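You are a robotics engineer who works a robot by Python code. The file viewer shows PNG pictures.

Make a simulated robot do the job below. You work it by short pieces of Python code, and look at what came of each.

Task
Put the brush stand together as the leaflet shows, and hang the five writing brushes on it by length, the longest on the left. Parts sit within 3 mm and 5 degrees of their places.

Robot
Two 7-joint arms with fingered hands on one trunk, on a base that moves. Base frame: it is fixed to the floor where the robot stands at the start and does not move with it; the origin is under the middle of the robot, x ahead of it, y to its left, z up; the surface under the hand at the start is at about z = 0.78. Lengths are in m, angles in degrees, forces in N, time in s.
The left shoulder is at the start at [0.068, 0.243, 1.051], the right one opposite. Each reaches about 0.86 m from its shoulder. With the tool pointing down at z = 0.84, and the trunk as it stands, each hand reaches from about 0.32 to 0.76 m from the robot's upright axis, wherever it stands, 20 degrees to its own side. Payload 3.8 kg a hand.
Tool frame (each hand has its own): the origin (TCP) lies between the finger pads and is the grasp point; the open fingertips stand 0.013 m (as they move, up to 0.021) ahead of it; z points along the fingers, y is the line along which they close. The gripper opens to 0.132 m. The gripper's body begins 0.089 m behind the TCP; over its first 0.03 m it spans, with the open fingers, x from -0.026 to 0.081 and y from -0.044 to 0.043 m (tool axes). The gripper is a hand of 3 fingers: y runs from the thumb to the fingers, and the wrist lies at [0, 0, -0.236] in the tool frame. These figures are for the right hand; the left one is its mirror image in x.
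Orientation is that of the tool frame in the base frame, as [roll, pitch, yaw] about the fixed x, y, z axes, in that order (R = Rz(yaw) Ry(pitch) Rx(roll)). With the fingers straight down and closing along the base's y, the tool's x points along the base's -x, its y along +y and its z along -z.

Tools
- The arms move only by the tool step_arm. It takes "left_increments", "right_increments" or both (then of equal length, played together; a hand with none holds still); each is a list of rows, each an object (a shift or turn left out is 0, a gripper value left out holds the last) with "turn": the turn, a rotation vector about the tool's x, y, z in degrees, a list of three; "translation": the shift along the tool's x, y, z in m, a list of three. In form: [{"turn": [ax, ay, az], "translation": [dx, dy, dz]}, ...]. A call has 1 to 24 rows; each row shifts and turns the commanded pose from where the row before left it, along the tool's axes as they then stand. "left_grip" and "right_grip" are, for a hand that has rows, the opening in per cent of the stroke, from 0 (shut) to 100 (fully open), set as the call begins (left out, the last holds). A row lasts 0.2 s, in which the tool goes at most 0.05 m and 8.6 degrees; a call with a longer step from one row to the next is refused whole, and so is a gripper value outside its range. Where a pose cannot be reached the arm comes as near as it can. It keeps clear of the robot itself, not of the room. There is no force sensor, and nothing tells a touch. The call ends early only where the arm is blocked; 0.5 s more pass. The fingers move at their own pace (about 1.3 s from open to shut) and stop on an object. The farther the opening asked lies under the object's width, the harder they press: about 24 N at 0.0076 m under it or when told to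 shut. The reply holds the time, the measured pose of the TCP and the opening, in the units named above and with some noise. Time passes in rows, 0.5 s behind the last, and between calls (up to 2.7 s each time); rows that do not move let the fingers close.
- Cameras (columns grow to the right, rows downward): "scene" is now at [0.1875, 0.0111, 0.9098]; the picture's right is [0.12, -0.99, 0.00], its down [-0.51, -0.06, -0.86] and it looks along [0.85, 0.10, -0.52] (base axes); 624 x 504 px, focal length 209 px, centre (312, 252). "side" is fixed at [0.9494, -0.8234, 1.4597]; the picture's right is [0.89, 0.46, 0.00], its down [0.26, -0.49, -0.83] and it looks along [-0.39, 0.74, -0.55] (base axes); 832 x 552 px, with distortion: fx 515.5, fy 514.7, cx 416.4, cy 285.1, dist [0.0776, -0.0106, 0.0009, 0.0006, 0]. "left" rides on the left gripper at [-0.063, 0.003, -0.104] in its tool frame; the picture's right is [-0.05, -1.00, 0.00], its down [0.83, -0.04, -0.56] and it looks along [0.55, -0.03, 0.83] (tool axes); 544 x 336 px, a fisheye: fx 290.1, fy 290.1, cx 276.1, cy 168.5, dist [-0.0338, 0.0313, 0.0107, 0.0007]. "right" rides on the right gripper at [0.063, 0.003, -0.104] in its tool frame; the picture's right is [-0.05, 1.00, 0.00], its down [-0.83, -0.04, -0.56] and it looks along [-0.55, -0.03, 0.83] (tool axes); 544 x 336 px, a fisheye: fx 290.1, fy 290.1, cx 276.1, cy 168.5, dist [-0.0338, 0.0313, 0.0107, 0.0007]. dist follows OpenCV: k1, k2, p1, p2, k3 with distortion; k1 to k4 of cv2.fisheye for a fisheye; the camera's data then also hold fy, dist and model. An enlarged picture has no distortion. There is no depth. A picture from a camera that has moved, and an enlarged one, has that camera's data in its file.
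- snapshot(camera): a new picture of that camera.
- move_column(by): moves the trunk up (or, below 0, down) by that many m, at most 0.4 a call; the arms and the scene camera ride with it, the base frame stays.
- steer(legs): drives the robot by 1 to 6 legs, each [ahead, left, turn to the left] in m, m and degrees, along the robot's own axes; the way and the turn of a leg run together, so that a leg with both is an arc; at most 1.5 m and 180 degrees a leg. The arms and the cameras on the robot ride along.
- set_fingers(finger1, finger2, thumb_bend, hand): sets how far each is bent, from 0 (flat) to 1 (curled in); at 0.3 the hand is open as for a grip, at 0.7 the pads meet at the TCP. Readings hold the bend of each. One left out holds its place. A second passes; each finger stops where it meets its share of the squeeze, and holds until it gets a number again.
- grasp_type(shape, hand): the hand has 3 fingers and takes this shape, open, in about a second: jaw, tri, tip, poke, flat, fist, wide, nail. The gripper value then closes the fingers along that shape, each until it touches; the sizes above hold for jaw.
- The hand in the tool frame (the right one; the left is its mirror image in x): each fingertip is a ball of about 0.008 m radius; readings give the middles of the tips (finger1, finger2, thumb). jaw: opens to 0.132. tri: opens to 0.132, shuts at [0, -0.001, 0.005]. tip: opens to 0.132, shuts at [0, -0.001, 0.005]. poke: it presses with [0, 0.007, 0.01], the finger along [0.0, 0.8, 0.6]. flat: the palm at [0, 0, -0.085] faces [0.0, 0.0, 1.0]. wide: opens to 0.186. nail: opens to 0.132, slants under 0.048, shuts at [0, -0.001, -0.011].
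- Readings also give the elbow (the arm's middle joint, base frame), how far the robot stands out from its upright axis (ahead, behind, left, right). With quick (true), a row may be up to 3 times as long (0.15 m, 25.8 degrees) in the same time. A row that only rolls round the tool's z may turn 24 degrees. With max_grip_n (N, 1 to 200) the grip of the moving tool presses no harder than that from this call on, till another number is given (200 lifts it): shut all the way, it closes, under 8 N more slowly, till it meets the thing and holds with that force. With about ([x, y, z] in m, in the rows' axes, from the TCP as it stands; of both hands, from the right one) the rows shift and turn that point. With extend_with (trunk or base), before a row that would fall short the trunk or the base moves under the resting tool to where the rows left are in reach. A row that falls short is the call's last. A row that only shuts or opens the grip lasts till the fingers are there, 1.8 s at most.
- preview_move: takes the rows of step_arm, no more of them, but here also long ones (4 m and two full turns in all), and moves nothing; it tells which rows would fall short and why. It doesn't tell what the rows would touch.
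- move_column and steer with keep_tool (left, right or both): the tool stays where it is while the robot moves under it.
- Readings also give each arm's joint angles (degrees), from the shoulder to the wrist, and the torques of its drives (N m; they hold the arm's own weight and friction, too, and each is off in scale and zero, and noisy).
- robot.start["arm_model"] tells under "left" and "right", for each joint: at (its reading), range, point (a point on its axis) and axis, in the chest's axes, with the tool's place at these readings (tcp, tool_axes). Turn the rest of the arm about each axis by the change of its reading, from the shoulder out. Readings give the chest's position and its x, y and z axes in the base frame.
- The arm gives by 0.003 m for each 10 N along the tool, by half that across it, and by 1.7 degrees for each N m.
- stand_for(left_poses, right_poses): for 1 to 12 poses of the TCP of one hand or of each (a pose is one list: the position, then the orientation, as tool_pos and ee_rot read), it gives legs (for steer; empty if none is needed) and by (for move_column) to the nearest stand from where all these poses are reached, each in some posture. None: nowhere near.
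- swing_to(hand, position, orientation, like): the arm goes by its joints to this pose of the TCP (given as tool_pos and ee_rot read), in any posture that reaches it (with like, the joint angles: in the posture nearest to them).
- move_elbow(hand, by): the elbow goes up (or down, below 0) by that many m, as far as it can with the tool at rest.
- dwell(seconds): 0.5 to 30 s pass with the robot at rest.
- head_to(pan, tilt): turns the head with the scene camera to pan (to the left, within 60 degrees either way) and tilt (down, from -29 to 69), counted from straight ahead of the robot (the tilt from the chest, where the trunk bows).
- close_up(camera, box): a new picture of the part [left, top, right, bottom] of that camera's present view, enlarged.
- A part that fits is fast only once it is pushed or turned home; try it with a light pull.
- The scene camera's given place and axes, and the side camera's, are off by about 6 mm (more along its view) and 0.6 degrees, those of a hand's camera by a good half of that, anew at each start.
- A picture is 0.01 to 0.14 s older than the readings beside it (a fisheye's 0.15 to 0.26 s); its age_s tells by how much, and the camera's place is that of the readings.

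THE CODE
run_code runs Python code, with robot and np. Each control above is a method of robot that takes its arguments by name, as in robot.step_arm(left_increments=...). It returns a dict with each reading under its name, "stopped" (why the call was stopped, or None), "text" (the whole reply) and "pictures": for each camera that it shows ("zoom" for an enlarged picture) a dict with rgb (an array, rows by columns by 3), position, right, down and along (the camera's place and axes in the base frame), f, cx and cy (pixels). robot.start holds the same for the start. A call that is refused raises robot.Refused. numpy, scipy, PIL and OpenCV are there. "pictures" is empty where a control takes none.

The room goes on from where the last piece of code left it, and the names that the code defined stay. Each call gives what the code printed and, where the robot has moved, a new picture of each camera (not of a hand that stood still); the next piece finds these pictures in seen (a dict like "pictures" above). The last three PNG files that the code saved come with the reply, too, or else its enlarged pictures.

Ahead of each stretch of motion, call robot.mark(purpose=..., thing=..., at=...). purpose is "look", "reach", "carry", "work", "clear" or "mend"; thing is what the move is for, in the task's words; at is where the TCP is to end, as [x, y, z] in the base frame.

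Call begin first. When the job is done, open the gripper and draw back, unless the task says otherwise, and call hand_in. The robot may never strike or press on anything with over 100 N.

Request:
begin()

```text
The code runs in /workdir/runs/start0.
clock: 0.0
left_tool_pos: [0.3107, 0.3522, 1.0481]
left_ee_rot: [-179.9, 0.1, -179.9]
left_gripper_width: 0.1318
left_shape: jaw
left_bend: [0.3, 0.3, 0.3]
left_fingertips: [[-0.0125, 0.0736, 0.0046], [0.0123, 0.0734, 0.0052], [0.0, -0.0747, 0.0044]]
left_joint angles: [20.5, 105.1, 49.4, 121.7, -54.3, 115.1, -37.2]
left_joint torques: [3.67, 10.87, 4.12, -2.49, -0.06, 0.01, 0.09]
left_elbow: [0.1326, 0.546, 1.1419]
right_tool_pos: [0.3713, 0.0252, 1.115]
right_ee_rot: [-179.9, 0.0, 180.0]
right_gripper_width: 0.132
right_shape: jaw
right_bend: [0.3, 0.3, 0.3]
right_fingertips: [[0.0119, 0.0745, 0.0051], [-0.0119, 0.0737, 0.0044], [0.0002, -0.0741, 0.0036]]
right_joint angles: [137.9, 36.3, -52.2, 93.0, 116.5, -115.2, 8.4]
right_joint torques: [12.87, 4.45, 5.44, -2.24, 0.0, 0.21, 0.02]
right_elbow: [0.3837, -0.2395, 1.2156]
trunk travel left (down, up): [-0.363, 0.118]
robot x, y, heading: [0.0016, -0.0012, -0.0]
stands out: [0.455, 0.28, 0.616, 0.31]
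chest position: [0.0435, 0.0004, 1.0634]
chest axes: [[0.8836, 0.0, -0.4682], [0.0, 1.0, 0.0], [0.4682, 0.0, 0.8836]]
head pan, tilt: [6.7, 31.2]
at 0 s; pictures: scene, right, left, side
```

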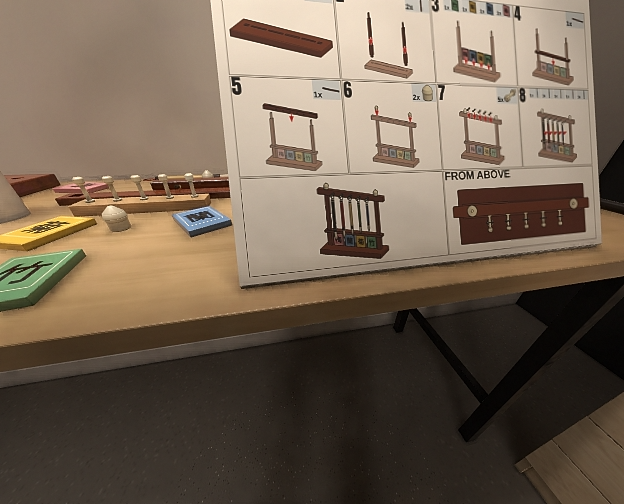

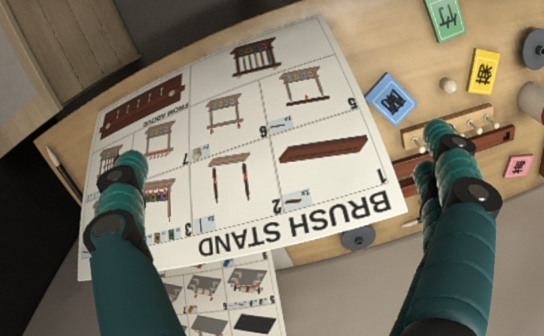

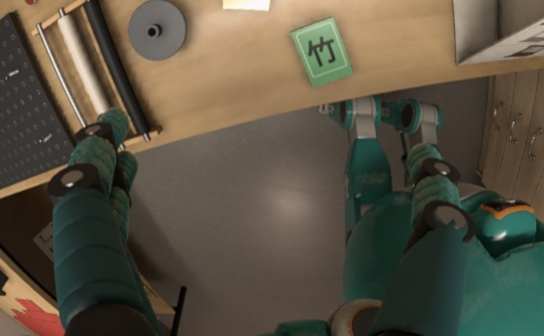

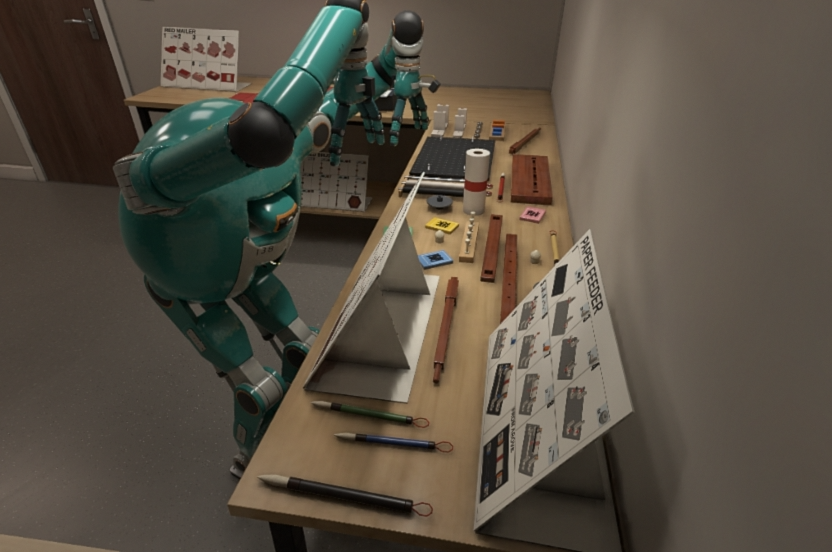

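```python
import os, json
from PIL import Image
print(robot.start.keys())
print(robot.start['arm_model'])
for k,v in robot.start['pictures'].items():
    print(k, {a:(b if a!='rgb' else b.shape) for a,b in v.items()})
def save(p,name):
    Image.fromarray(p['rgb']).save(name)
r=robot.close_up(camera='scene',box=[220,0,420,180]); save(r['pictures']['zoom'],'a.png')
print({a:(b if a!='rgb' else b.shape) for a,b in r['pictures']['zoom'].items()})
r=robot.close_up(camera='scene',box=[410,0,610,180]); save(r['pictures']['zoom'],'b.png')
r=robot.close_up(camera='scene',box=[300,160,600,280]); save(r['pictures']['zoom'],'c.png')
```

```text
dict_keys(['stopped', 'text', 'clock', 'left_tool_pos', 'left_ee_rot', 'left_gripper_width', 'left_shape', 'left_bend', 'left_fingertips', 'left_joint angles', 'left_joint torques', 'left_elbow', 'right_tool_pos', 'right_ee_rot', 'right_gripper_width', 'right_shape', 'right_bend', 'right_fingertips', 'right_joint angles', 'right_joint torques', 'right_elbow', 'trunk travel left (down, up)', 'robot x, y, heading', 'stands out', 'chest position', 'chest axes', 'head pan, tilt', 'pictures', 'arm_model'])
{'left': {'at': [20.5, 105.12, 49.39, 121.7, -54.34, 115.09, -37.25], 'range': [[-66.0, 170.0], [-23.0, 147.0], [-147.0, 147.0], [2.0, 144.0], [-164.0, 164.0], [-115.0, 115.0], [-172.0, 172.0]], 'point': [[0.02, 0.1739, 0.0], [0.0271, 0.2425, 0.0012], [0.0284, 0.3358, 0.0267], [0.0414, 0.5461, 0.1128], [0.0743, 0.4979, 0.1936], [0.1322, 0.352, 0.3214], [0.158, 0.352, 0.2728]], 'axis': [[0.0, -0.9553, -0.2955], [0.9367, -0.1035, 0.3345], [-0.0126, -0.9647, -0.2631], [0.9388, 0.0791, -0.3352], [-0.2862, 0.7207, -0.6315], [0.703, 0.6057, 0.3727], [-0.4684, -0.0001, 0.8835]], 'slides': [False, False, False, False, False, False, False], 'tcp': [0.2429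, 0.352, 0.1126], 'tool_axes': [[-0.8835, -0.0006, -0.4684], [-0.0006, 1.0, -0.0002], [0.4684, 0.0001, -0.8835]]}, 'right': {'at': [137.93, 36.27, -52.16, 93.04, 116.52, -115.17, 8.38], 'range': [[-66.0, 170.0], [-23.0, 147.0], [-147.0, 147.0], [2.0, 144.0], [-164.0, 164.0], [-115.0, 115.0], [-172.0, 172.0]], 'point': [[0.02, -0.1739, 0.0], [0.0337, -0.2324, 0.034], [0.0949, -0.2426, 0.1081], [0.2295, -0.2399, 0.2917], [0.2177, -0.1563, 0.3448], [0.1538, 0.0249, 0.4083], [0.1796, 0.0249, 0.3597]], 'axis': [[0.0, -0.9553, 0.2955], [0.7423, -0.198, -0.6402], [0.6333, -0.105, 0.7668], [-0.7206, -0.4415, 0.5347], [-0.3156, 0.8954, 0.314], [0.8742, 0.1457, 0.4632], [0.4682, 0.0, -0.8836]], 'slides': [False, False, False, False, False, False, False], 'tcp': [0.2645, 0.0249, 0.1995], 'tool_axes': [[-0.8836, 0.0, -0.4682], [0.0, 1.0, 0.0], [0.4682, 0.0, -0.8836]]}}
scene {'position': array([0.1875, 0.0111, 0.9098]), 'right': array([ 0.1159, -0.9933,  0.    ]), 'down': array([-0.5143, -0.06  , -0.8555]), 'along': array([ 0.8497,  0.0992, -0.5178]), 'f': 209.1, 'cx': 312.0, 'cy': 252.0, 'age_s': 0.044, 'rgb': (504, 624, 3)}
right {'position': array([0.3087, 0.0262, 1.219 ]), 'right': array([ 5.260e-02,  9.987e-01, -4.000e-04]), 'down': array([ 0.832 , -0.0436,  0.5531]), 'along': array([ 0.5524, -0.0294, -0.8331]), 'f': 290.1, 'cx': 276.1, 'cy': 168.5, 'fy': 290.1, 'dist': array([-0.0338,  0.0313,  0.0107,  0.0007]), 'model': 'fisheye', 'age_s': 0.177, 'rgb': (336, 544, 3)}
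left {'position': array([0.3747, 0.3549, 1.1515]), 'right': array([ 0.053 , -0.9986, -0.0012]), 'down': array([-0.8316, -0.0448,  0.5536]), 'along': array([-0.5528, -0.0283, -0.8328]), 'f': 290.1, 'cx': 276.1, 'cy': 168.5, 'fy': 290.1, 'dist': array([-0.0338,  0.0313,  0.0107,  0.0007]), 'model': 'fisheye', 'age_s': 0.17, 'rgb': (336, 544, 3)}
side {'position': array([ 0.9494, -0.8234,  1.4597]), 'right': array([0.8857, 0.4642, 0.    ]), 'down': array([ 0.2568, -0.4899, -0.8331]), 'along': array([-0.3867,  0.7379, -0.5532]), 'f': 515.5, 'cx': 416.4, 'cy': 285.1, 'fy': 514.7, 'dist': array([ 0.0776, -0.0106,  0.0009,  0.0006,  0.    ]), 'model': 'radial', 'age_s': 0.023, 'rgb': (552, 832, 3)}
{'position': array([0.1875, 0.0111, 0.9098]), 'right': array([ 0.1159, -0.9933,  0.    ]), 'down': array([-0.5143, -0.06  , -0.8555]), 'along': array([ 0.8497,  0.0992, -0.5178]), 'f': 585.5, 'cx': 289.6, 'cy': 705.6, 'age_s': 0.044, 'rgb': (504, 624, 3)}
at 0 s; pictures: a.png, b.png, c.png
```

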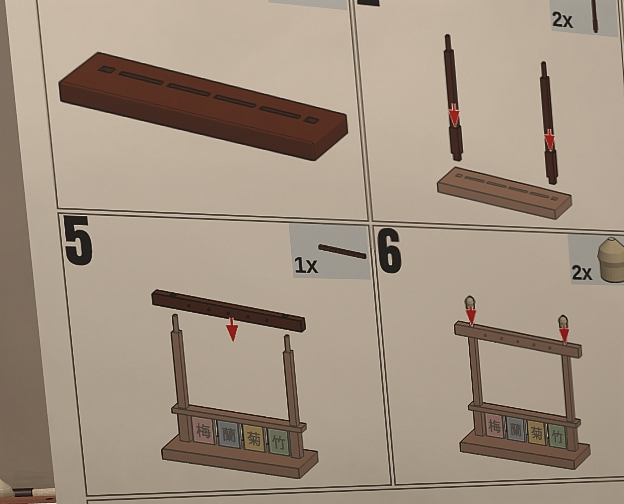

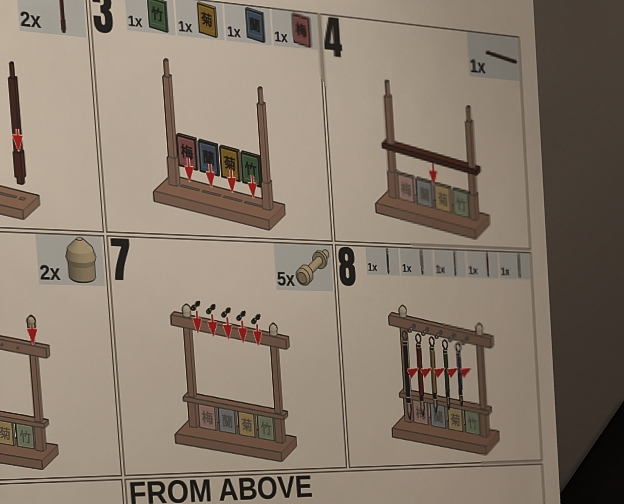

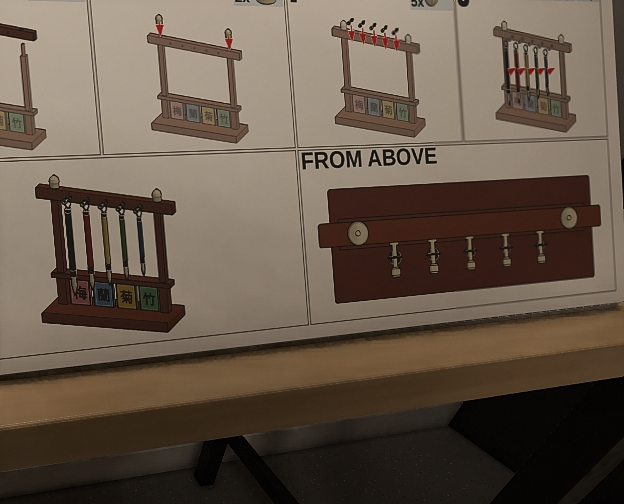

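```python
def zoom(cam,box,name=None):
    r=robot.close_up(camera=cam,box=[int(b) for b in box]); p=r['pictures']['zoom']
    if name: save(p,name)
    return p
zoom('scene',[310,175,410,265],'a.png')
zoom('scene',[445,165,595,260],'b.png')
zoom('scene',[435,80,535,170],'c.png')
```

```text
at 0 s; pictures: a.png, b.png, c.png
```

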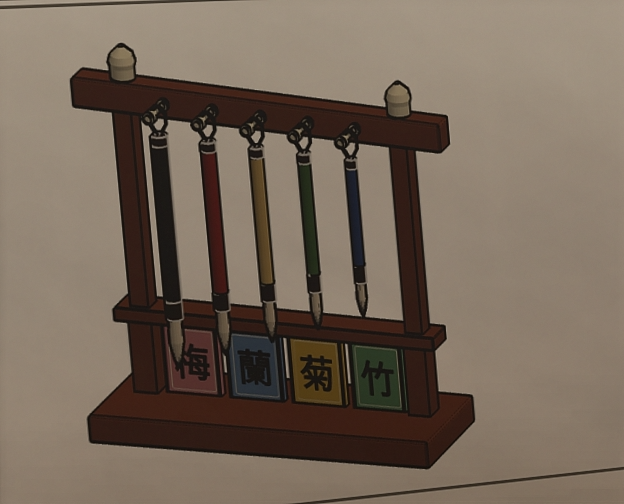

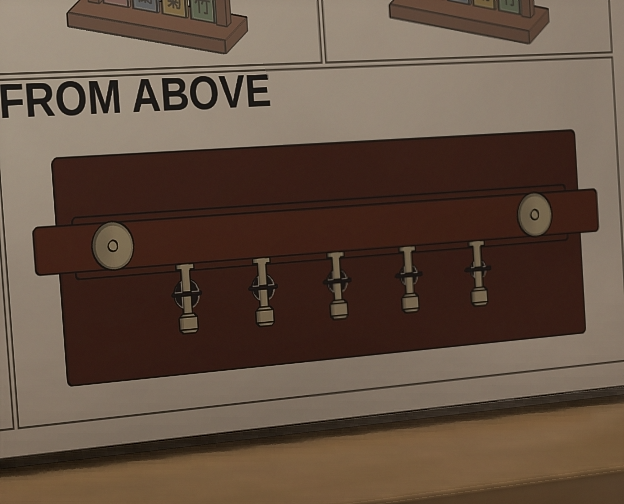

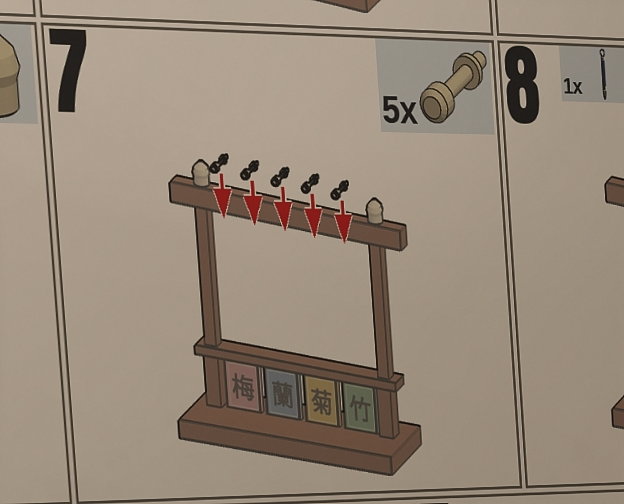

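```python
zoom('side',[400,90,610,230],'a.png')
zoom('side',[400,190,610,330],'b.png')
zoom('side',[230,340,530,540],'c.png')
```

```text
at 0 s; pictures: a.png, b.png, c.png
```

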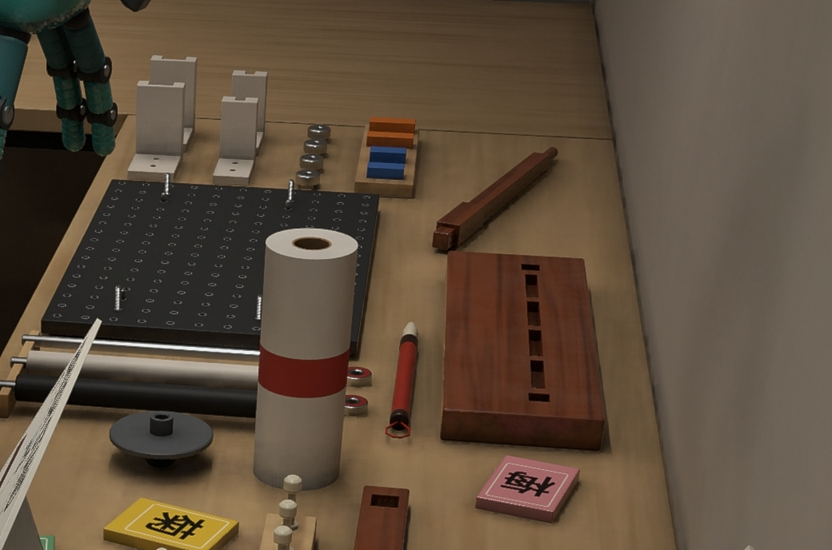

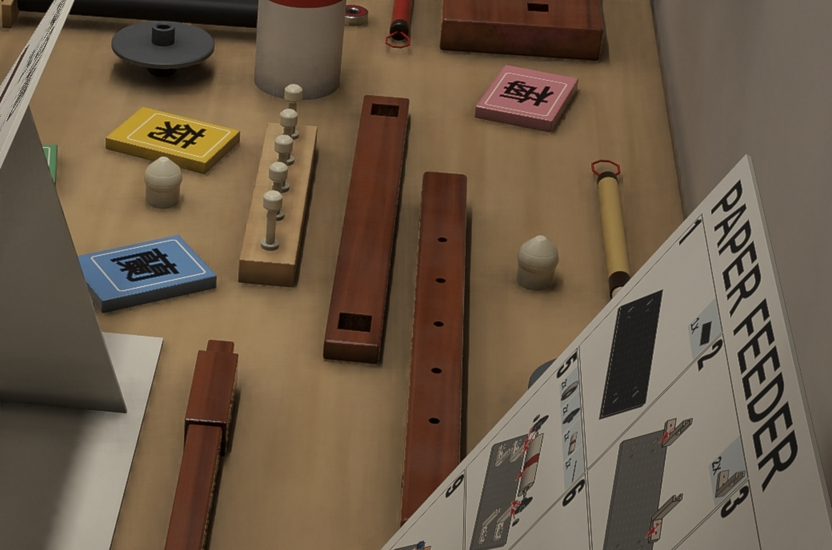

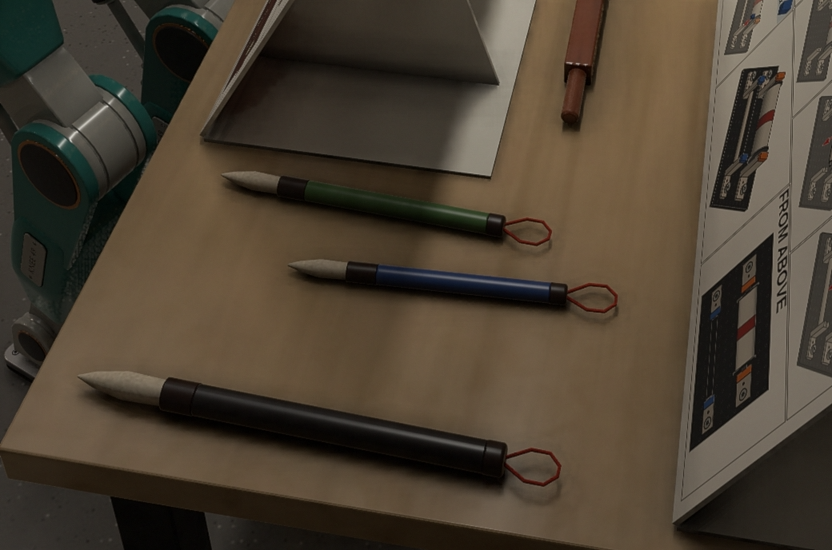

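```python
lib = r'''
import numpy as np, cv2
from PIL import Image, ImageDraw
from scipy.spatial.transform import Rotation as Rot
def save(p,name):
    Image.fromarray(p['rgb'] if isinstance(p,dict) else p).save(name)
def camR(p):
    R=np.array([p['right'],p['down'],p['along']],float)
    u,s,vt=np.linalg.svd(R); return u@vt
def proj(p,P):
    P=np.asarray(P,float); sh=P.shape[:-1]; P=P.reshape(-1,3)
    c=(P-np.array(p['position']))@camR(p).T
    f=p['f']; fy=p.get('fy',f); m=p.get('model')
    if m=='fisheye':
        r=np.hypot(c[:,0],c[:,1]); th=np.arctan2(r,c[:,2]); k=p['dist']
        td=th*(1+k[0]*th**2+k[1]*th**4+k[2]*th**6+k[3]*th**8)
        x=c[:,0]/np.maximum(r,1e-12)*td; y=c[:,1]/np.maximum(r,1e-12)*td
    else:
        z=np.where(c[:,2]>1e-6,c[:,2],1e-6); x=c[:,0]/z; y=c[:,1]/z
        if m=='radial':
            k1,k2,p1,p2,k3=p['dist']; r2=np.minimum(x*x+y*y,3.0); s=1+k1*r2+k2*r2**2+k3*r2**3
            x,y=x*s+2*p1*x*y+p2*(r2+2*x*x), y*s+p1*(r2+2*y*y)+2*p2*x*y
    return np.stack([f*x+p['cx'],fy*y+p['cy']],-1).reshape(sh+(2,))
def ray(p,uv):
    uv=np.asarray(uv,float).reshape(-1,2); f=p['f']; fy=p.get('fy',f); m=p.get('model')
    x=(uv[:,0]-p['cx'])/f; y=(uv[:,1]-p['cy'])/fy
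    if m=='fisheye':
        td=np.hypot(x,y); th=td.copy(); k=p['dist']
        for i in range(20):
            th=th-(th*(1+k[0]*th**2+k[1]*th**4+k[2]*th**6+k[3]*th**8)-td)/(1+3*k[0]*th**2+5*k[1]*th**4+7*k[2]*th**6+9*k[3]*th**8)
        s=np.sin(th)/np.maximum(td,1e-12); c=np.stack([x*s,y*s,np.cos(th)],-1)
    else:
        if m=='radial':
            q=cv2.undistortPoints(np.stack([x,y],-1)[:,None],np.eye(3),np.array(p['dist']))[:,0]; x,y=q[:,0],q[:,1]
        c=np.stack([x,y,np.ones_like(x)],-1); c/=np.linalg.norm(c,axis=1,keepdims=True)
    return c@camR(p)
def onz(p,uv,z):
    d=ray(p,uv); o=np.array(p['position']); P=o+d*((z-o[2])/d[:,2])[:,None]
    return P[0] if np.ndim(uv)==1 else P
def onplane(p,uv,P0,n):
    d=ray(p,uv); o=np.array(p['position']); n=np.array(n,float); P=o+d*(((np.array(P0)-o)@n)/(d@n))[:,None]
    return P[0] if np.ndim(uv)==1 else P
def tri(*obs):
    A=np.zeros((3,3)); b=np.zeros(3); L=[]
    for p,uv in obs:
        d=ray(p,uv)[0]; M=np.eye(3)-np.outer(d,d); A+=M; b+=M@np.array(p['position']); L.append((M,np.array(p['position'])))
    X=np.linalg.solve(A,b)
    return X,[round(float(np.linalg.norm(M@(X-o)))*1000,1) for M,o in L]
def ortho(p,z,x0,x1,y0,y1,res=0.001,grid=0.05):
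    # picture: up = +x, left = +y
    xs=np.arange(x1,x0,-res); ys=np.arange(y1,y0,-res)
    X,Y=np.meshgrid(xs,ys,indexing='ij'); uv=proj(p,np.stack([X,Y,np.full_like(X,z)],-1)).astype(np.float32)
    im=cv2.remap(p['rgb'],uv[...,0],uv[...,1],cv2.INTER_CUBIC)
    if grid:
        I=Image.fromarray(im); d=ImageDraw.Draw(I,'RGBA')
        for x in np.arange(np.ceil(x0/grid)*grid,x1,grid):
            r=(x1-x)/res; d.line([(0,r),(len(ys),r)],fill=(0,255,255,70)); d.text((2,r),'%.2f'%x,fill=(0,255,255,255))
        for y in np.arange(np.ceil(y0/grid)*grid,y1,grid):
            c=(y1-y)/res; d.line([(c,0),(c,len(xs))],fill=(0,255,255,70)); d.text((c+2,2),'%.2f'%y,fill=(0,255,255,255))
        im=np.array(I)
    return im
'''
open('lib.py','w').write(lib); exec(lib)
S0=robot.start['pictures']
save(ortho(S0['side'],0.78,0.1,1.1,-0.7,1.1,0.0012,0.1),'a.png')
save(ortho(S0['right'],0.78,0.1,1.1,-0.7,1.1,0.0012,0.1),'b.png')
save(ortho(S0['left'],0.78,0.1,1.1,-0.7,1.1,0.0012,0.1),'c.png')
```

```text
at 0 s; pictures: a.png, b.png, c.png
```

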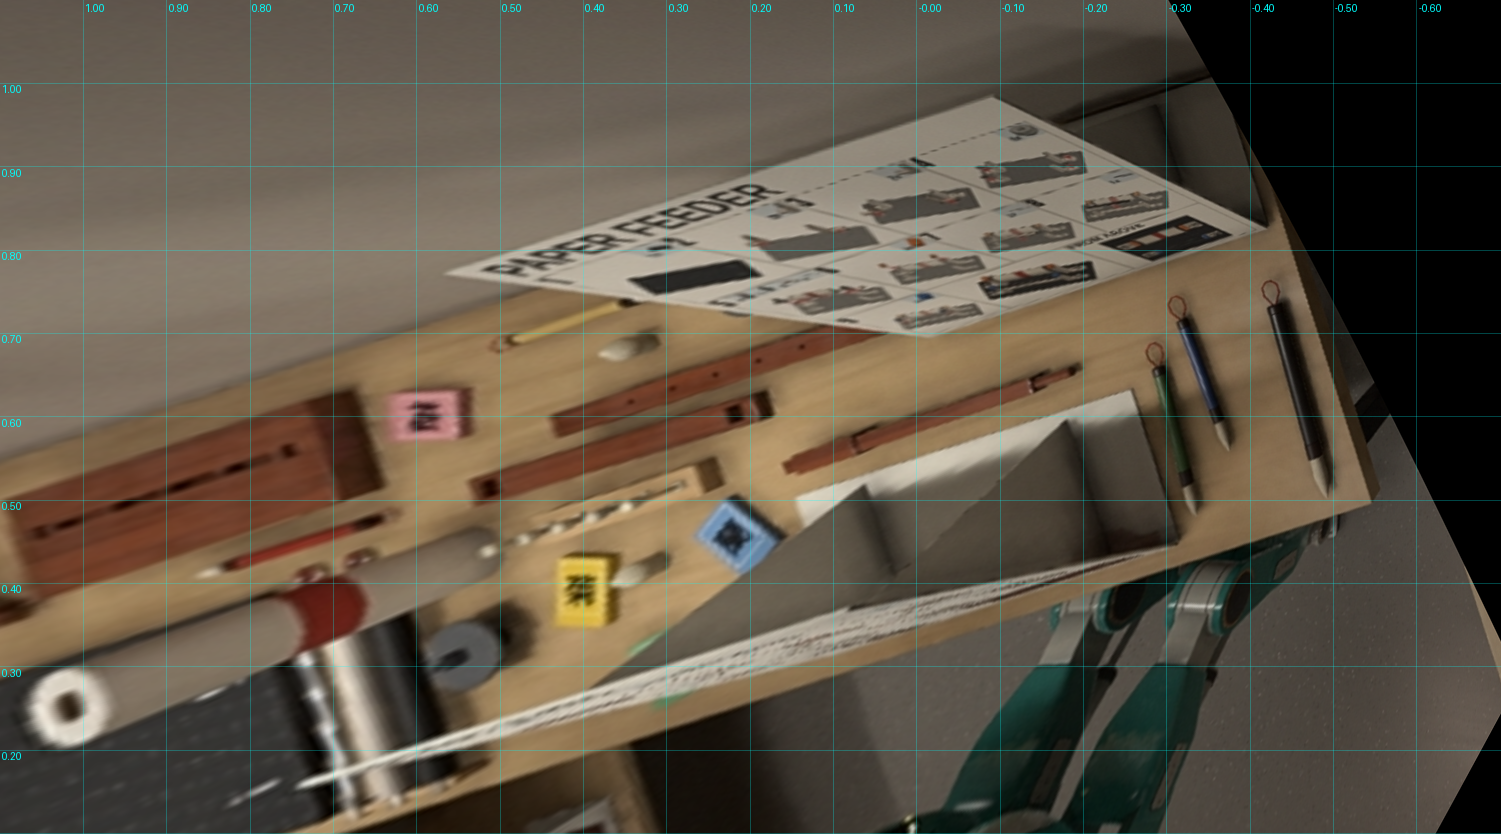

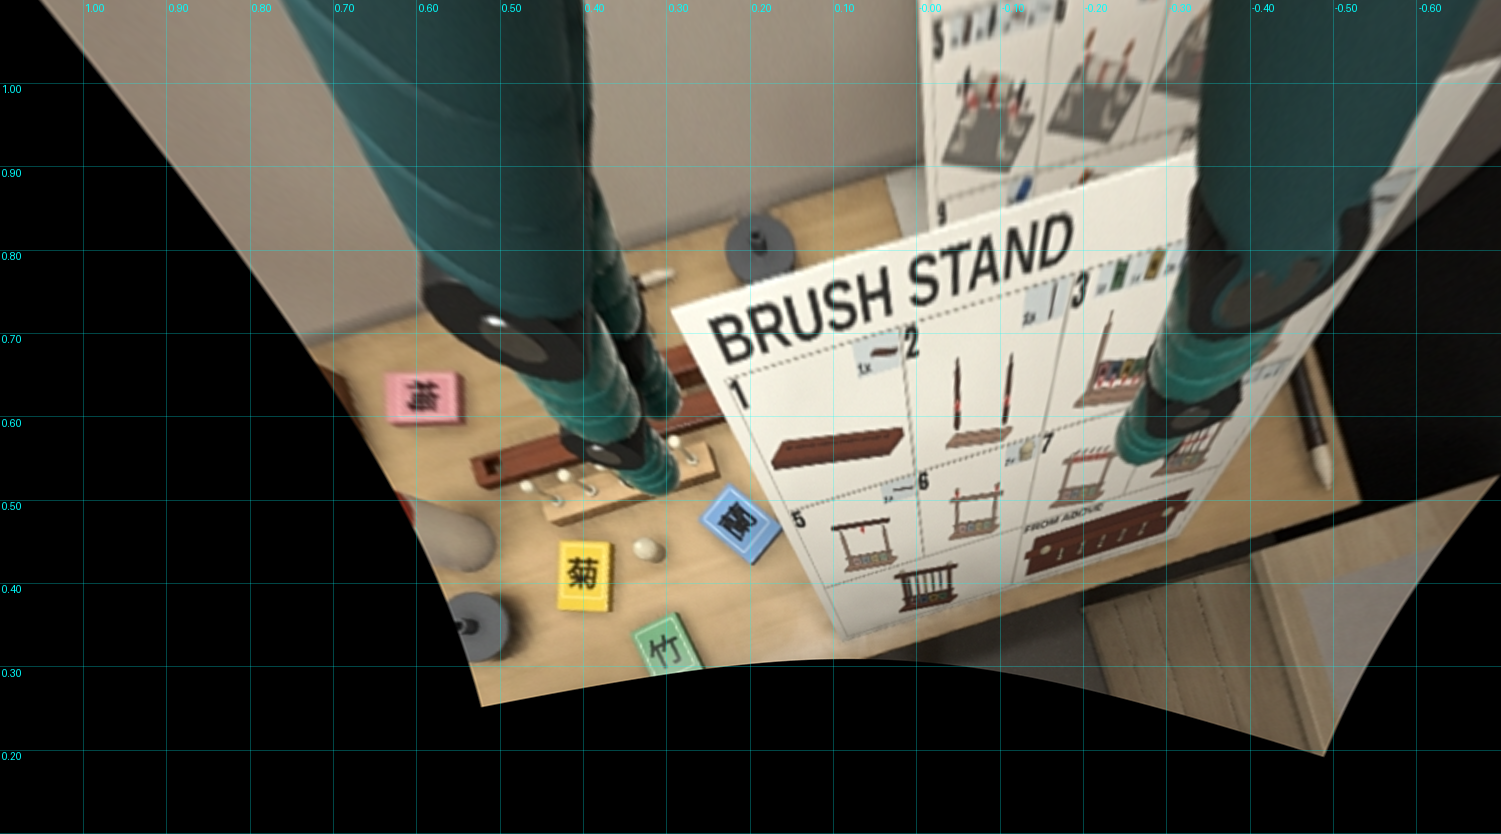

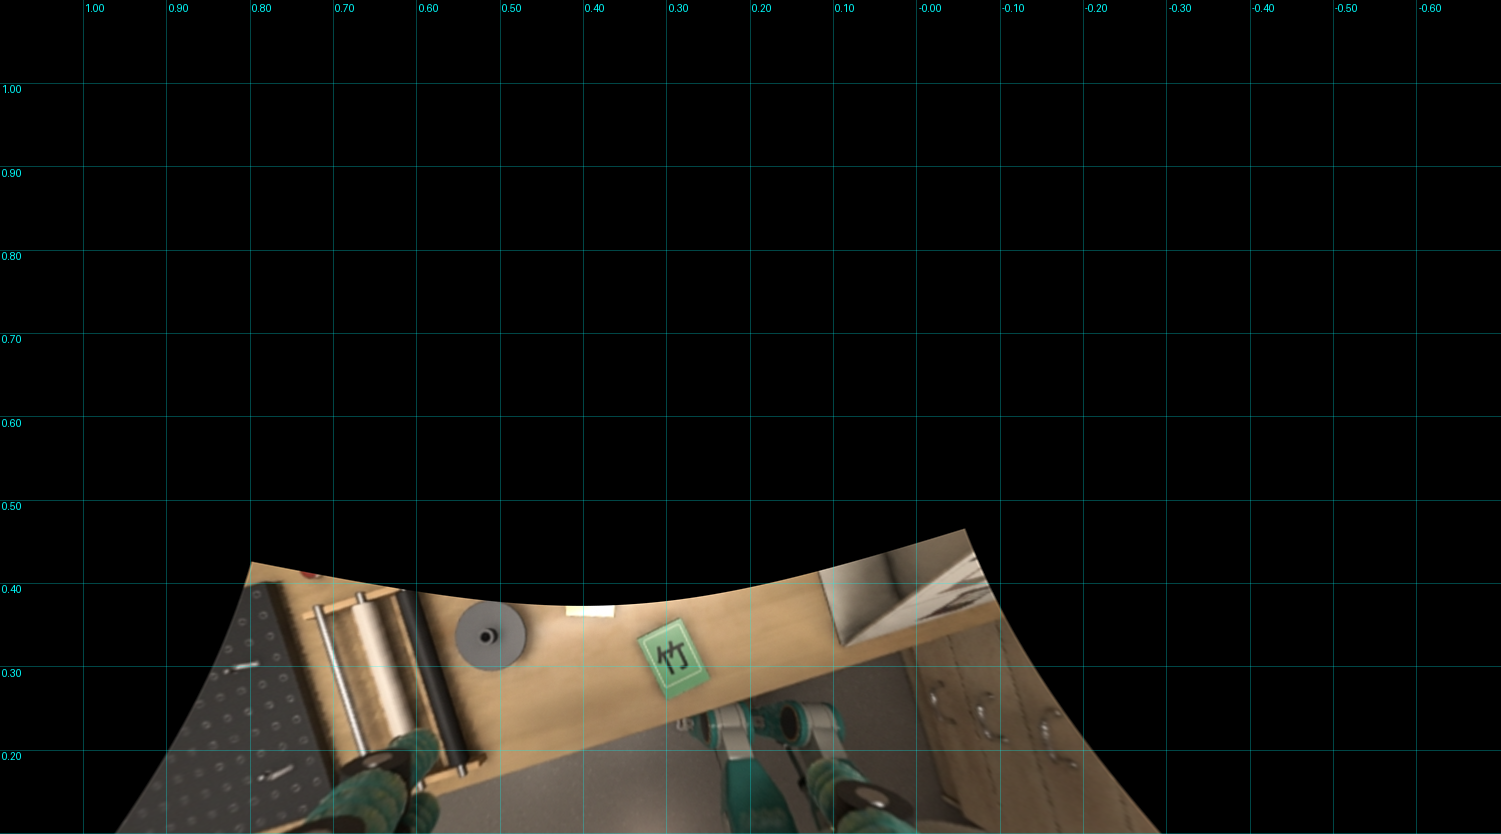

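```python
import time
Z={}
Z['base']=zoom('side',[470,120,609,212],'a.png')
Z['mid']=zoom('side',[415,200,554,292],'b.png')
Z['post']=zoom('side',[370,270,550,390],'c.png')
print({a:(b if a!='rgb' else b.shape) for a,b in Z['base'].items()})
```

```text
{'position': array([ 0.9494, -0.8234,  1.4597]), 'right': array([0.8857, 0.4642, 0.    ]), 'down': array([ 0.2568, -0.4899, -0.8331]), 'along': array([-0.3867,  0.7379, -0.5532]), 'f': 3096.6, 'cx': -315.2, 'cy': 985.3, 'age_s': 0.023, 'rgb': (550, 832, 3)}
at 0 s; pictures: a.png, b.png, c.png
```

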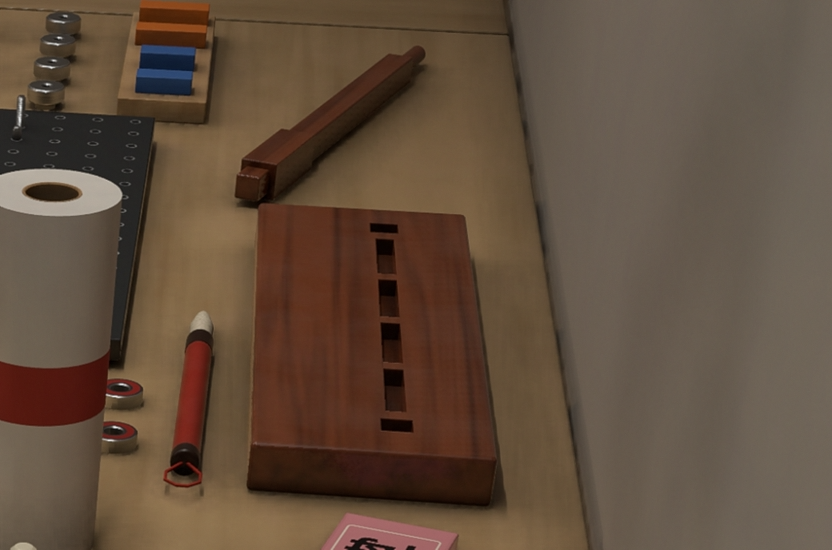

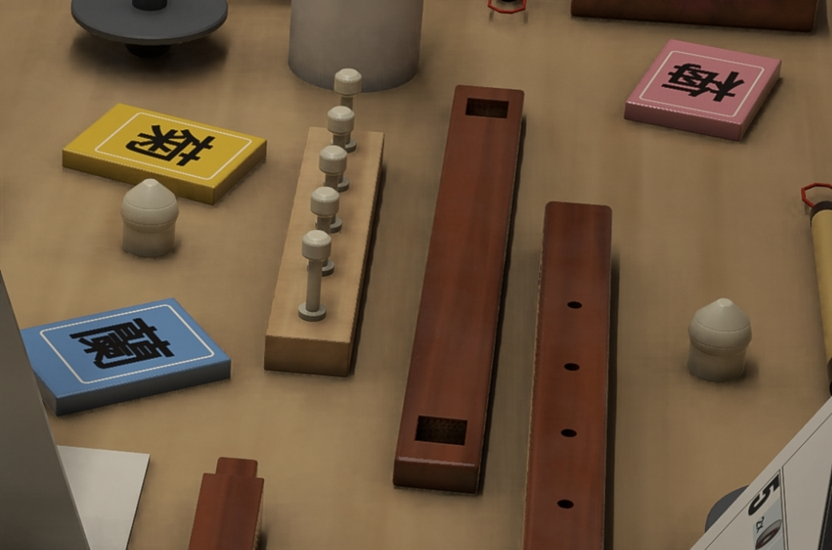

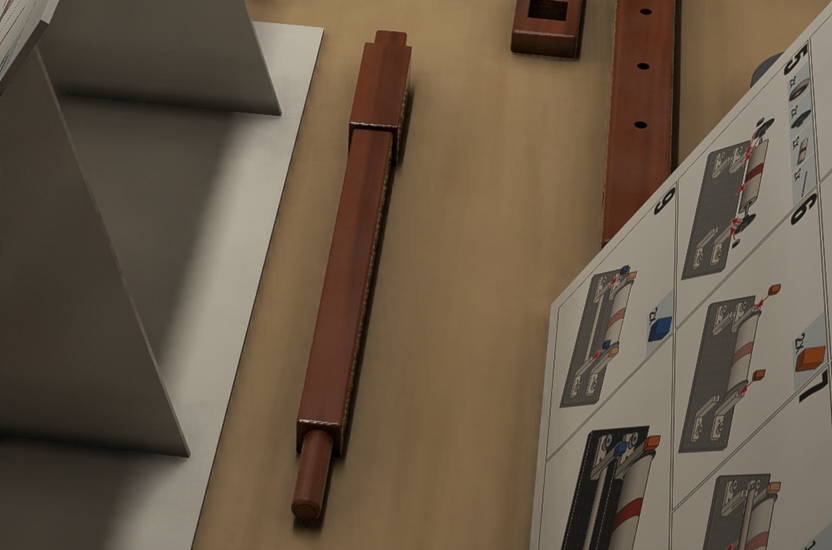

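```python
for i in range(4):
    r=robot.snapshot(camera='right'); p=r['pictures']['right']
    print(p['position'],p['right'],p['along'], r.get('right_tool_pos'), r.get('right_ee_rot'), r.get('clock'))
print(r.keys()); print(r['text'])
zoom('side',[290,0,470,170],'a.png')
zoom('side',[100,0,460,480],'b.png')
zoom('scene',[0,150,240,320],'c.png')
```

```text
[0.3087 0.0262 1.219 ] [ 5.260e-02  9.987e-01 -4.000e-04] [ 0.5524 -0.0294 -0.8331] None None None
[0.3087 0.0262 1.219 ] [ 5.260e-02  9.987e-01 -4.000e-04] [ 0.5524 -0.0294 -0.8331] None None None
[0.3087 0.0262 1.219 ] [ 5.260e-02  9.987e-01 -4.000e-04] [ 0.5524 -0.0294 -0.8331] None None None
[0.3087 0.0262 1.219 ] [ 5.260e-02  9.987e-01 -4.000e-04] [ 0.5524 -0.0294 -0.8331] None None None
dict_keys(['stopped', 'text', 'taken', 'pictures'])
taken
at 0 s; pictures: a.png, b.png, c.png
```

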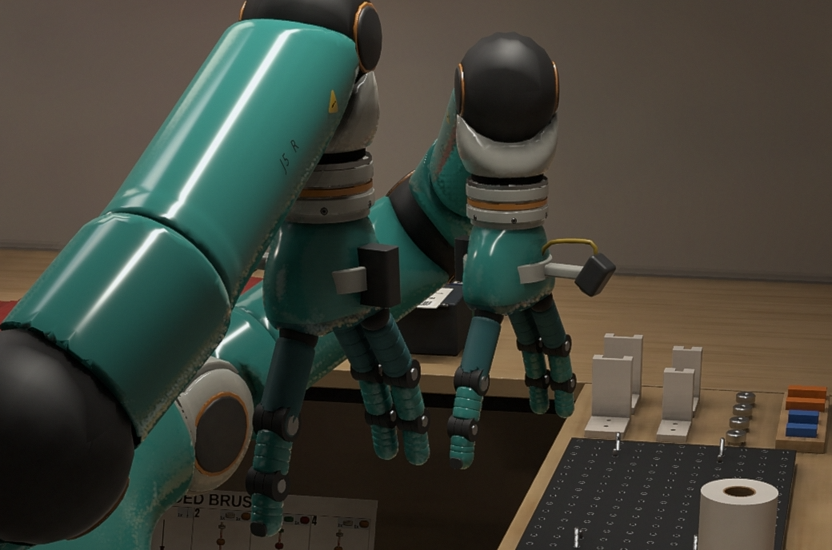

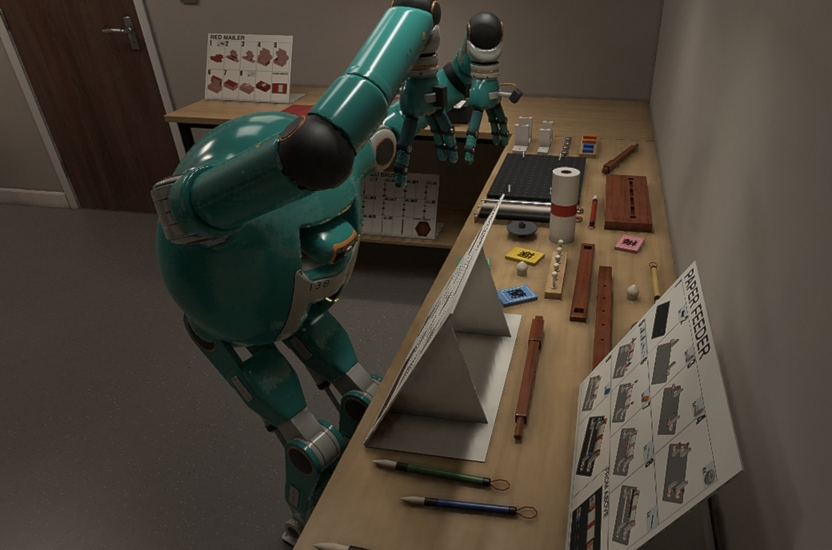

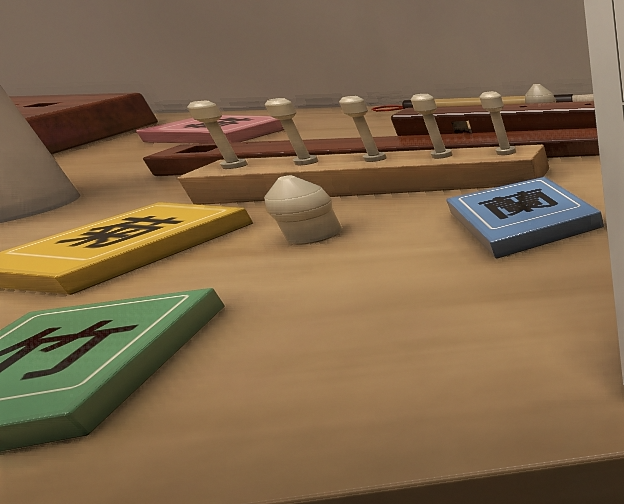

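```python
Z['sc1']=zoom('scene',[0,150,240,320])
Z['r1']=zoom('right',[355,0,544,117],'a.png')
Z['r2']=zoom('right',[385,90,544,188],'b.png')
Z['l1']=zoom('left',[120,0,370,154],'c.png')
```

```text
at 0 s; pictures: a.png, b.png, c.png
```

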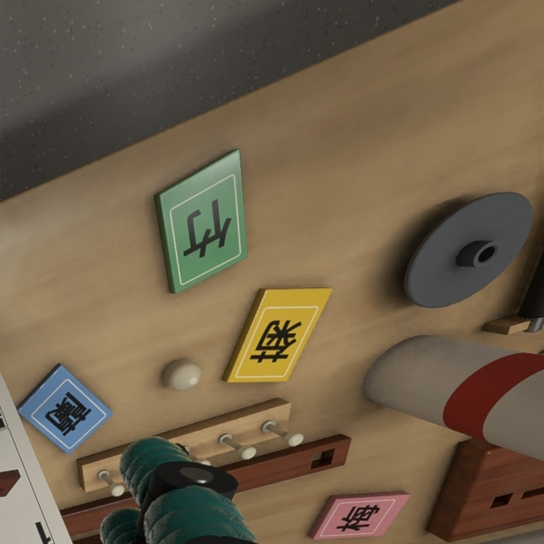

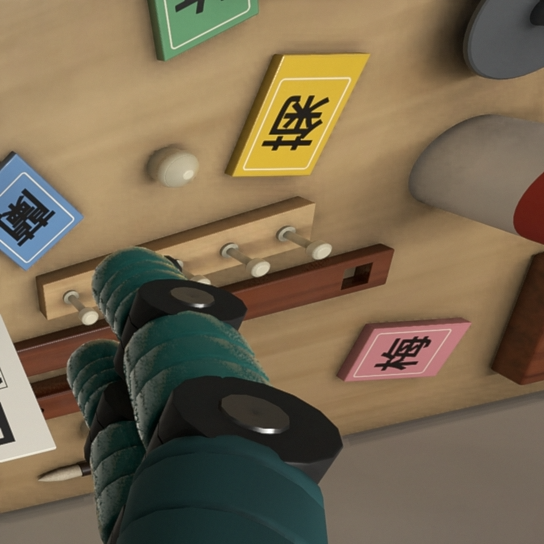

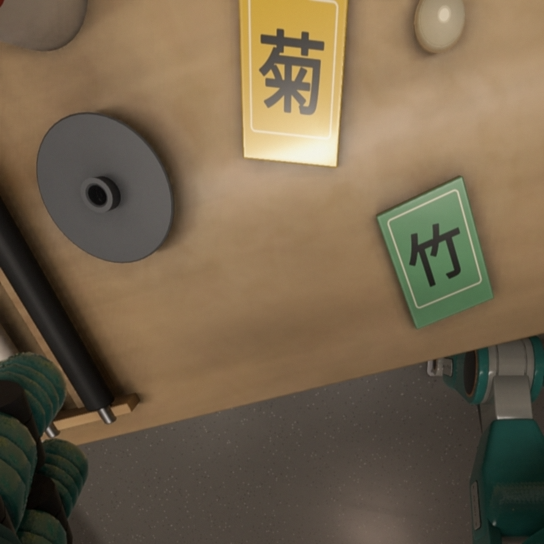

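```python
from scipy.optimize import least_squares
Z['hands']=zoom('side',[290,0,470,170])
def Rof(rpy): return Rot.from_euler('xyz',rpy,degrees=True).as_matrix()
st=robot.start
def corr(p,c):
    q=dict(p); R=camR(p); Rn=Rot.from_rotvec(c[3:6]).as_matrix()@R
    q['position']=np.array(p['position'])+R.T@c[:3]; q['right'],q['down'],q['along']=Rn; return q
camof={'l1':'left','r1':'right','r2':'right','sc1':'scene','mid':'side','hands':'side','base':'side','post':'side'}
obs={
'gTL':{'l1':(377,216),'r1':(246,260)},'gTR':{'l1':(462,177),'r1':(175,293),'sc1':(213,288)},'gBR':{'l1':(493,297),'r1':(159,194),'sc1':(86,418)},'gBL':{'l1':(417,328),'r1':(240,150)},
'yBL':{'l1':(244,158),'r2':(369,54),'mid':(120,103)},'yBR':{'l1':(337,166),'r2':(283,54),'mid':(63,151),'sc1':(64,279)},'yTR':{'r2':(233,175),'mid':(214,187),'sc1':(247,208)},'yTL':{'r2':(311,175),'mid':(267,140)},
'p1':{'mid':(672,39),'r2':(470,319)},'p2':{'mid':(782,60),'r2':(435,377)},'p3':{'mid':(740,125),'r2':(343,380)},'p4':{'mid':(625,104),'r2':(374,322)},
'bA':{'mid':(174,297),'r1':(113,413),'sc1':(447,198)},'bB':{'mid':(231,360),'r1':(69,452),'sc1':(545,177)},'bC':{'mid':(57,396),'r1':(19,411),'sc1':(602,211)},'bD':{'r1':(62,365),'sc1':(493,241)},
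'peg1':{'mid':(348,74),'r2':(322,251),'sc1':(201,102)},'peg2':{'mid':(341,112),'r2':(261,268),'sc1':(278,100)},'peg3':{'mid':(333,151),'sc1':(352,97)},'peg4':{'mid':(325,192),'sc1':(423,95)},'peg5':{'mid':(316,236),'r2':(89,316),'sc1':(491,93)},
'finA':{'mid':(150,181),'sc1':(288,177),'l1':(444,14)},'finB':{'mid':(724,300),'sc1':(538,85)},
}
known=[]
for h,px in (('left',[(539,406),(564,408),(460,459)]),('right',[(386,449),(415,450),(266,523)])):
    T=np.array(st[h+'_tool_pos'])+np.array(st[h+'_fingertips'])@Rof(st[h+'_ee_rot']).T
    print(h,proj(Z['hands'],T).round(1))
    order=np.argsort(proj(Z['hands'],T[:2])[:,0]); 
    known+= [(T[order[0]],'hands',px[0]),(T[order[1]],'hands',px[1]),(T[2],'hands',px[2])]
names=list(obs); cams=['left','right','scene','side']
X0=np.array([tri(*[(Z[k],uv) for k,uv in obs[n].items()])[0] for n in names])
sig={'left':(.0035,.006),'right':(.0035,.006),'scene':(.006,.01),'side':(.006,.01)}
def res(x):
    C={c:x[6*i:6*i+6] for i,c in enumerate(cams)}; X=x[24:].reshape(-1,3); out=[]
    P={k:corr(Z[k],C[camof[k]]) for k in camof}
    for n,Xn in zip(names,X):
        for k,uv in obs[n].items(): out+=list((proj(P[k],Xn)-uv)/1.2)
    for Xk,k,uv in known: out+=list((proj(P[k],Xk)-uv)/2.5)
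    for c in cams: out+=list(C[c][:3]/sig[c][0])+list(C[c][3:]/sig[c][1])
    out+=list((X[:16,2]-X[:16,2].mean())/0.0003)
    return np.array(out)
sol=least_squares(res,np.r_[np.zeros(24),X0.ravel()],loss='soft_l1')
CC={c:sol.x[6*i:6*i+6] for i,c in enumerate(cams)}
for c in cams: print(c,(CC[c][:3]*1000).round(1),np.degrees(CC[c][3:]).round(2))
PT=dict(zip(names,sol.x[24:].reshape(-1,3)))
for n in names: print(n,PT[n].round(4))
print(np.sqrt(np.mean(sol.fun**2)), np.abs(sol.fun).max())
for a,b in (('gTL','gTR'),('gTR','gBR'),('yTL','yTR'),('yTR','yBR'),('p1','p2'),('p2','p3'),('bA','bB'),('bB','bC'),('peg1','peg5')): print(a,b,round(np.linalg.norm(PT[a]-PT[b]),4))
```

```text
left [[566.8 406.9]
 [539.6 403.5]
 [463.3 456.2]]
right [[389.5 445.4]
 [420.7 450.2]
 [270.6 517.9]]
left [ 0.3  0.7 -1.3] [ 0.01 -0.03 -0.  ]
right [-0.6 -3.4 -3.6] [0.01 0.13 0.41]
scene [ 1.1 -1.6  2. ] [ 0.55 -0.18  0.04]
side [1.7 0.5 3.1] [-0.14 -0.05  0.05]
gTL [0.3349 0.3348 0.7899]
gTR [0.3585 0.2846 0.7902]
gBR [0.2874 0.2474 0.7895]
gBL [0.263  0.3002 0.79  ]
yBL [0.3616 0.4191 0.79  ]
yBR [0.3596 0.3617 0.7898]
yTR [0.4395 0.3599 0.7901]
yTL [0.4413 0.4176 0.7899]
p1 [0.5784 0.6177 0.7899]
p2 [0.6353 0.6202 0.79  ]
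p3 [0.6376 0.5385 0.79  ]
p4 [0.5801 0.5365 0.7898]
bA [0.4668 0.2575 0.79  ]
bB [0.5104 0.2208 0.7898]
bC [0.4594 0.1592 0.79  ]
bD [0.4166 0.1962 0.79  ]
peg1 [0.483  0.4095 0.8372]
peg2 [0.4952 0.3717 0.8368]
peg3 [0.5074 0.3332 0.8372]
peg4 [0.5196 0.2952 0.8371]
peg5 [0.5313 0.2569 0.8368]
finA [0.4294 0.3101 0.814 ]
finB [0.6911 0.323  0.8146]
0.7409333974292689 3.969936011197651
gTL gTR 0.0555
gTR gBR 0.0802
yTL yTR 0.0577
yTR yBR 0.0799
p1 p2 0.057
p2 p3 0.0817
bA bB 0.057
bB bC 0.0801
peg1 peg5 0.1601
at 0 s; pictures: 025_zoom.png
```

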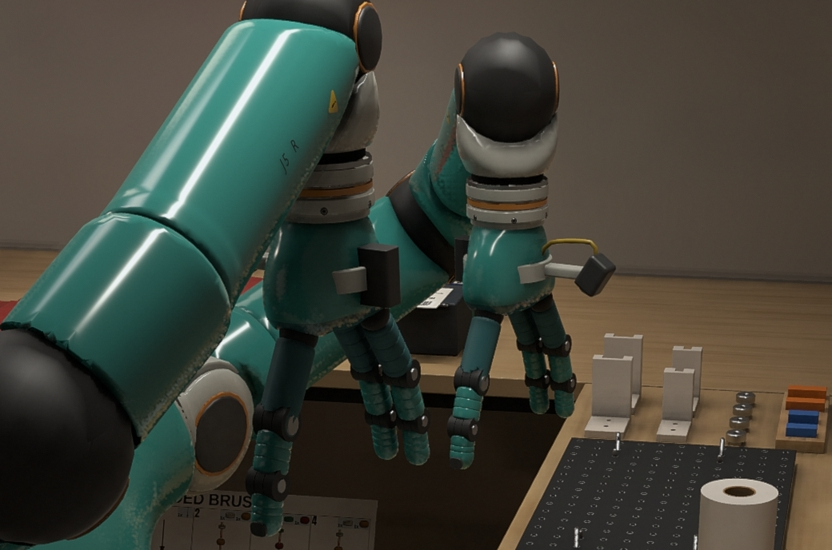

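```python
def tiny(): Image.new('RGB',(2,2)).save('t.png')
def C(k): return corr(Z[k],CC[camof[k]])
e1=onz(C('r1'),[(0,204),(455,0)],0.78); e2=onz(C('l1'),[(90,441),(543,332)],0.78)
sd=corr(S0['side'],CC['side'])
e3=onz(sd,[(229,505),(428,125)],0.78)
print(e1,e2,e3)
for e in (e1,e2,e3): print(np.degrees(np.arctan2(-(e[1]-e[0])[0],(e[1]-e[0])[1])))
TH=17.5
U=np.array([np.cos(np.radians(TH)),np.sin(np.radians(TH)),0]); V=np.array([-U[1],U[0],0]); W=np.array([0,0,1.])
RT=np.array([U,V,W]).T
def toT(P): return np.asarray(P)@RT
def toB(P): return np.asarray(P)@RT.T
np.set_printoptions(suppress=True,precision=4,linewidth=150)
print(toT(e1),toT(e2),toT(e3))
def height(p,bot,top):
    B=onz(p,bot,0.78); zs=np.linspace(0.78,1.2,4201); uv=proj(p,np.c_[np.full(len(zs),B[0]),np.full(len(zs),B[1]),zs]); i=np.argmin(np.linalg.norm(uv-top,axis=1)); return toT(B),round(zs[i]-0.78,4)
b=C('base'); m=C('mid'); po=C('post')
print('base',height(b,(247,488),(251,443)),height(b,(493,504),(496,459)))
print('rail',height(m,(394,485),(396,458)),height(m,(477,491),(479,464)))
print('holder',height(m,(265,369),(265,336)),height(m,(349,375),(350,342)))
print('tile',height(m,(214,204),(214,187)))
for n in PT: print(n,toT(PT[n]))
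tiny()
```

```text
[[0.28732688 0.12447577 0.78      ]
 [0.19012317 0.41948162 0.78      ]] [[0.14825338 0.56472389 0.78      ]
 [0.26191288 0.2036815  0.78      ]] [[ 0.5021896  -0.54139054  0.78      ]
 [-0.08095194  1.26000458  0.78      ]]
18.236925450615388
-162.5255138730871
17.937629217393027
[[0.3115 0.0323 0.78  ]
 [0.3075 0.3429 0.78  ]] [[0.3112 0.494  0.78  ]
 [0.311  0.1155 0.78  ]] [[ 0.3161 -0.6673  0.78  ]
 [ 0.3017  1.226   0.78  ]]
base (array([0.6861, 0.4603, 0.78  ]), np.float64(0.0253)) (array([0.8125, 0.463 , 0.78  ]), np.float64(0.0248))
rail (array([ 0.6283, -0.0136,  0.78  ]), np.float64(0.0129)) (array([ 0.6615, -0.0121,  0.78  ]), np.float64(0.0129))
holder (array([0.5671, 0.068 , 0.78  ]), np.float64(0.0163)) (array([0.603 , 0.0694, 0.78  ]), np.float64(0.0163))
tile (array([0.5272, 0.214 , 0.78  ]), np.float64(0.0089))
gTL [0.4201 0.2187 0.7899]
gTR [0.4275 0.1637 0.7902]
gBR [0.3485 0.1496 0.7895]
gBL [0.3411 0.2072 0.79  ]
yBL [0.4709 0.291  0.79  ]
yBR [0.4518 0.2368 0.7898]
yTR [0.5274 0.2111 0.7901]
yTL [0.5464 0.2656 0.7899]
p1 [0.7373 0.4152 0.7899]
p2 [0.7924 0.4004 0.79  ]
p3 [0.7701 0.3218 0.79  ]
p4 [0.7146 0.3372 0.7898]
bA [0.5226 0.1053 0.79  ]
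bB [0.5532 0.0571 0.7898]
bC [0.486  0.0137 0.79  ]
bD [0.4563 0.0618 0.79  ]
peg1 [0.5838 0.2453 0.8372]
peg2 [0.5841 0.2056 0.8368]
peg3 [0.5841 0.1652 0.8372]
peg4 [0.5843 0.1253 0.8371]
peg5 [0.584  0.0852 0.8368]
finA [0.5028 0.1666 0.814 ]
finB [0.7562 0.1002 0.8146]
at 0 s; pictures: none, as the robot has not moved
```

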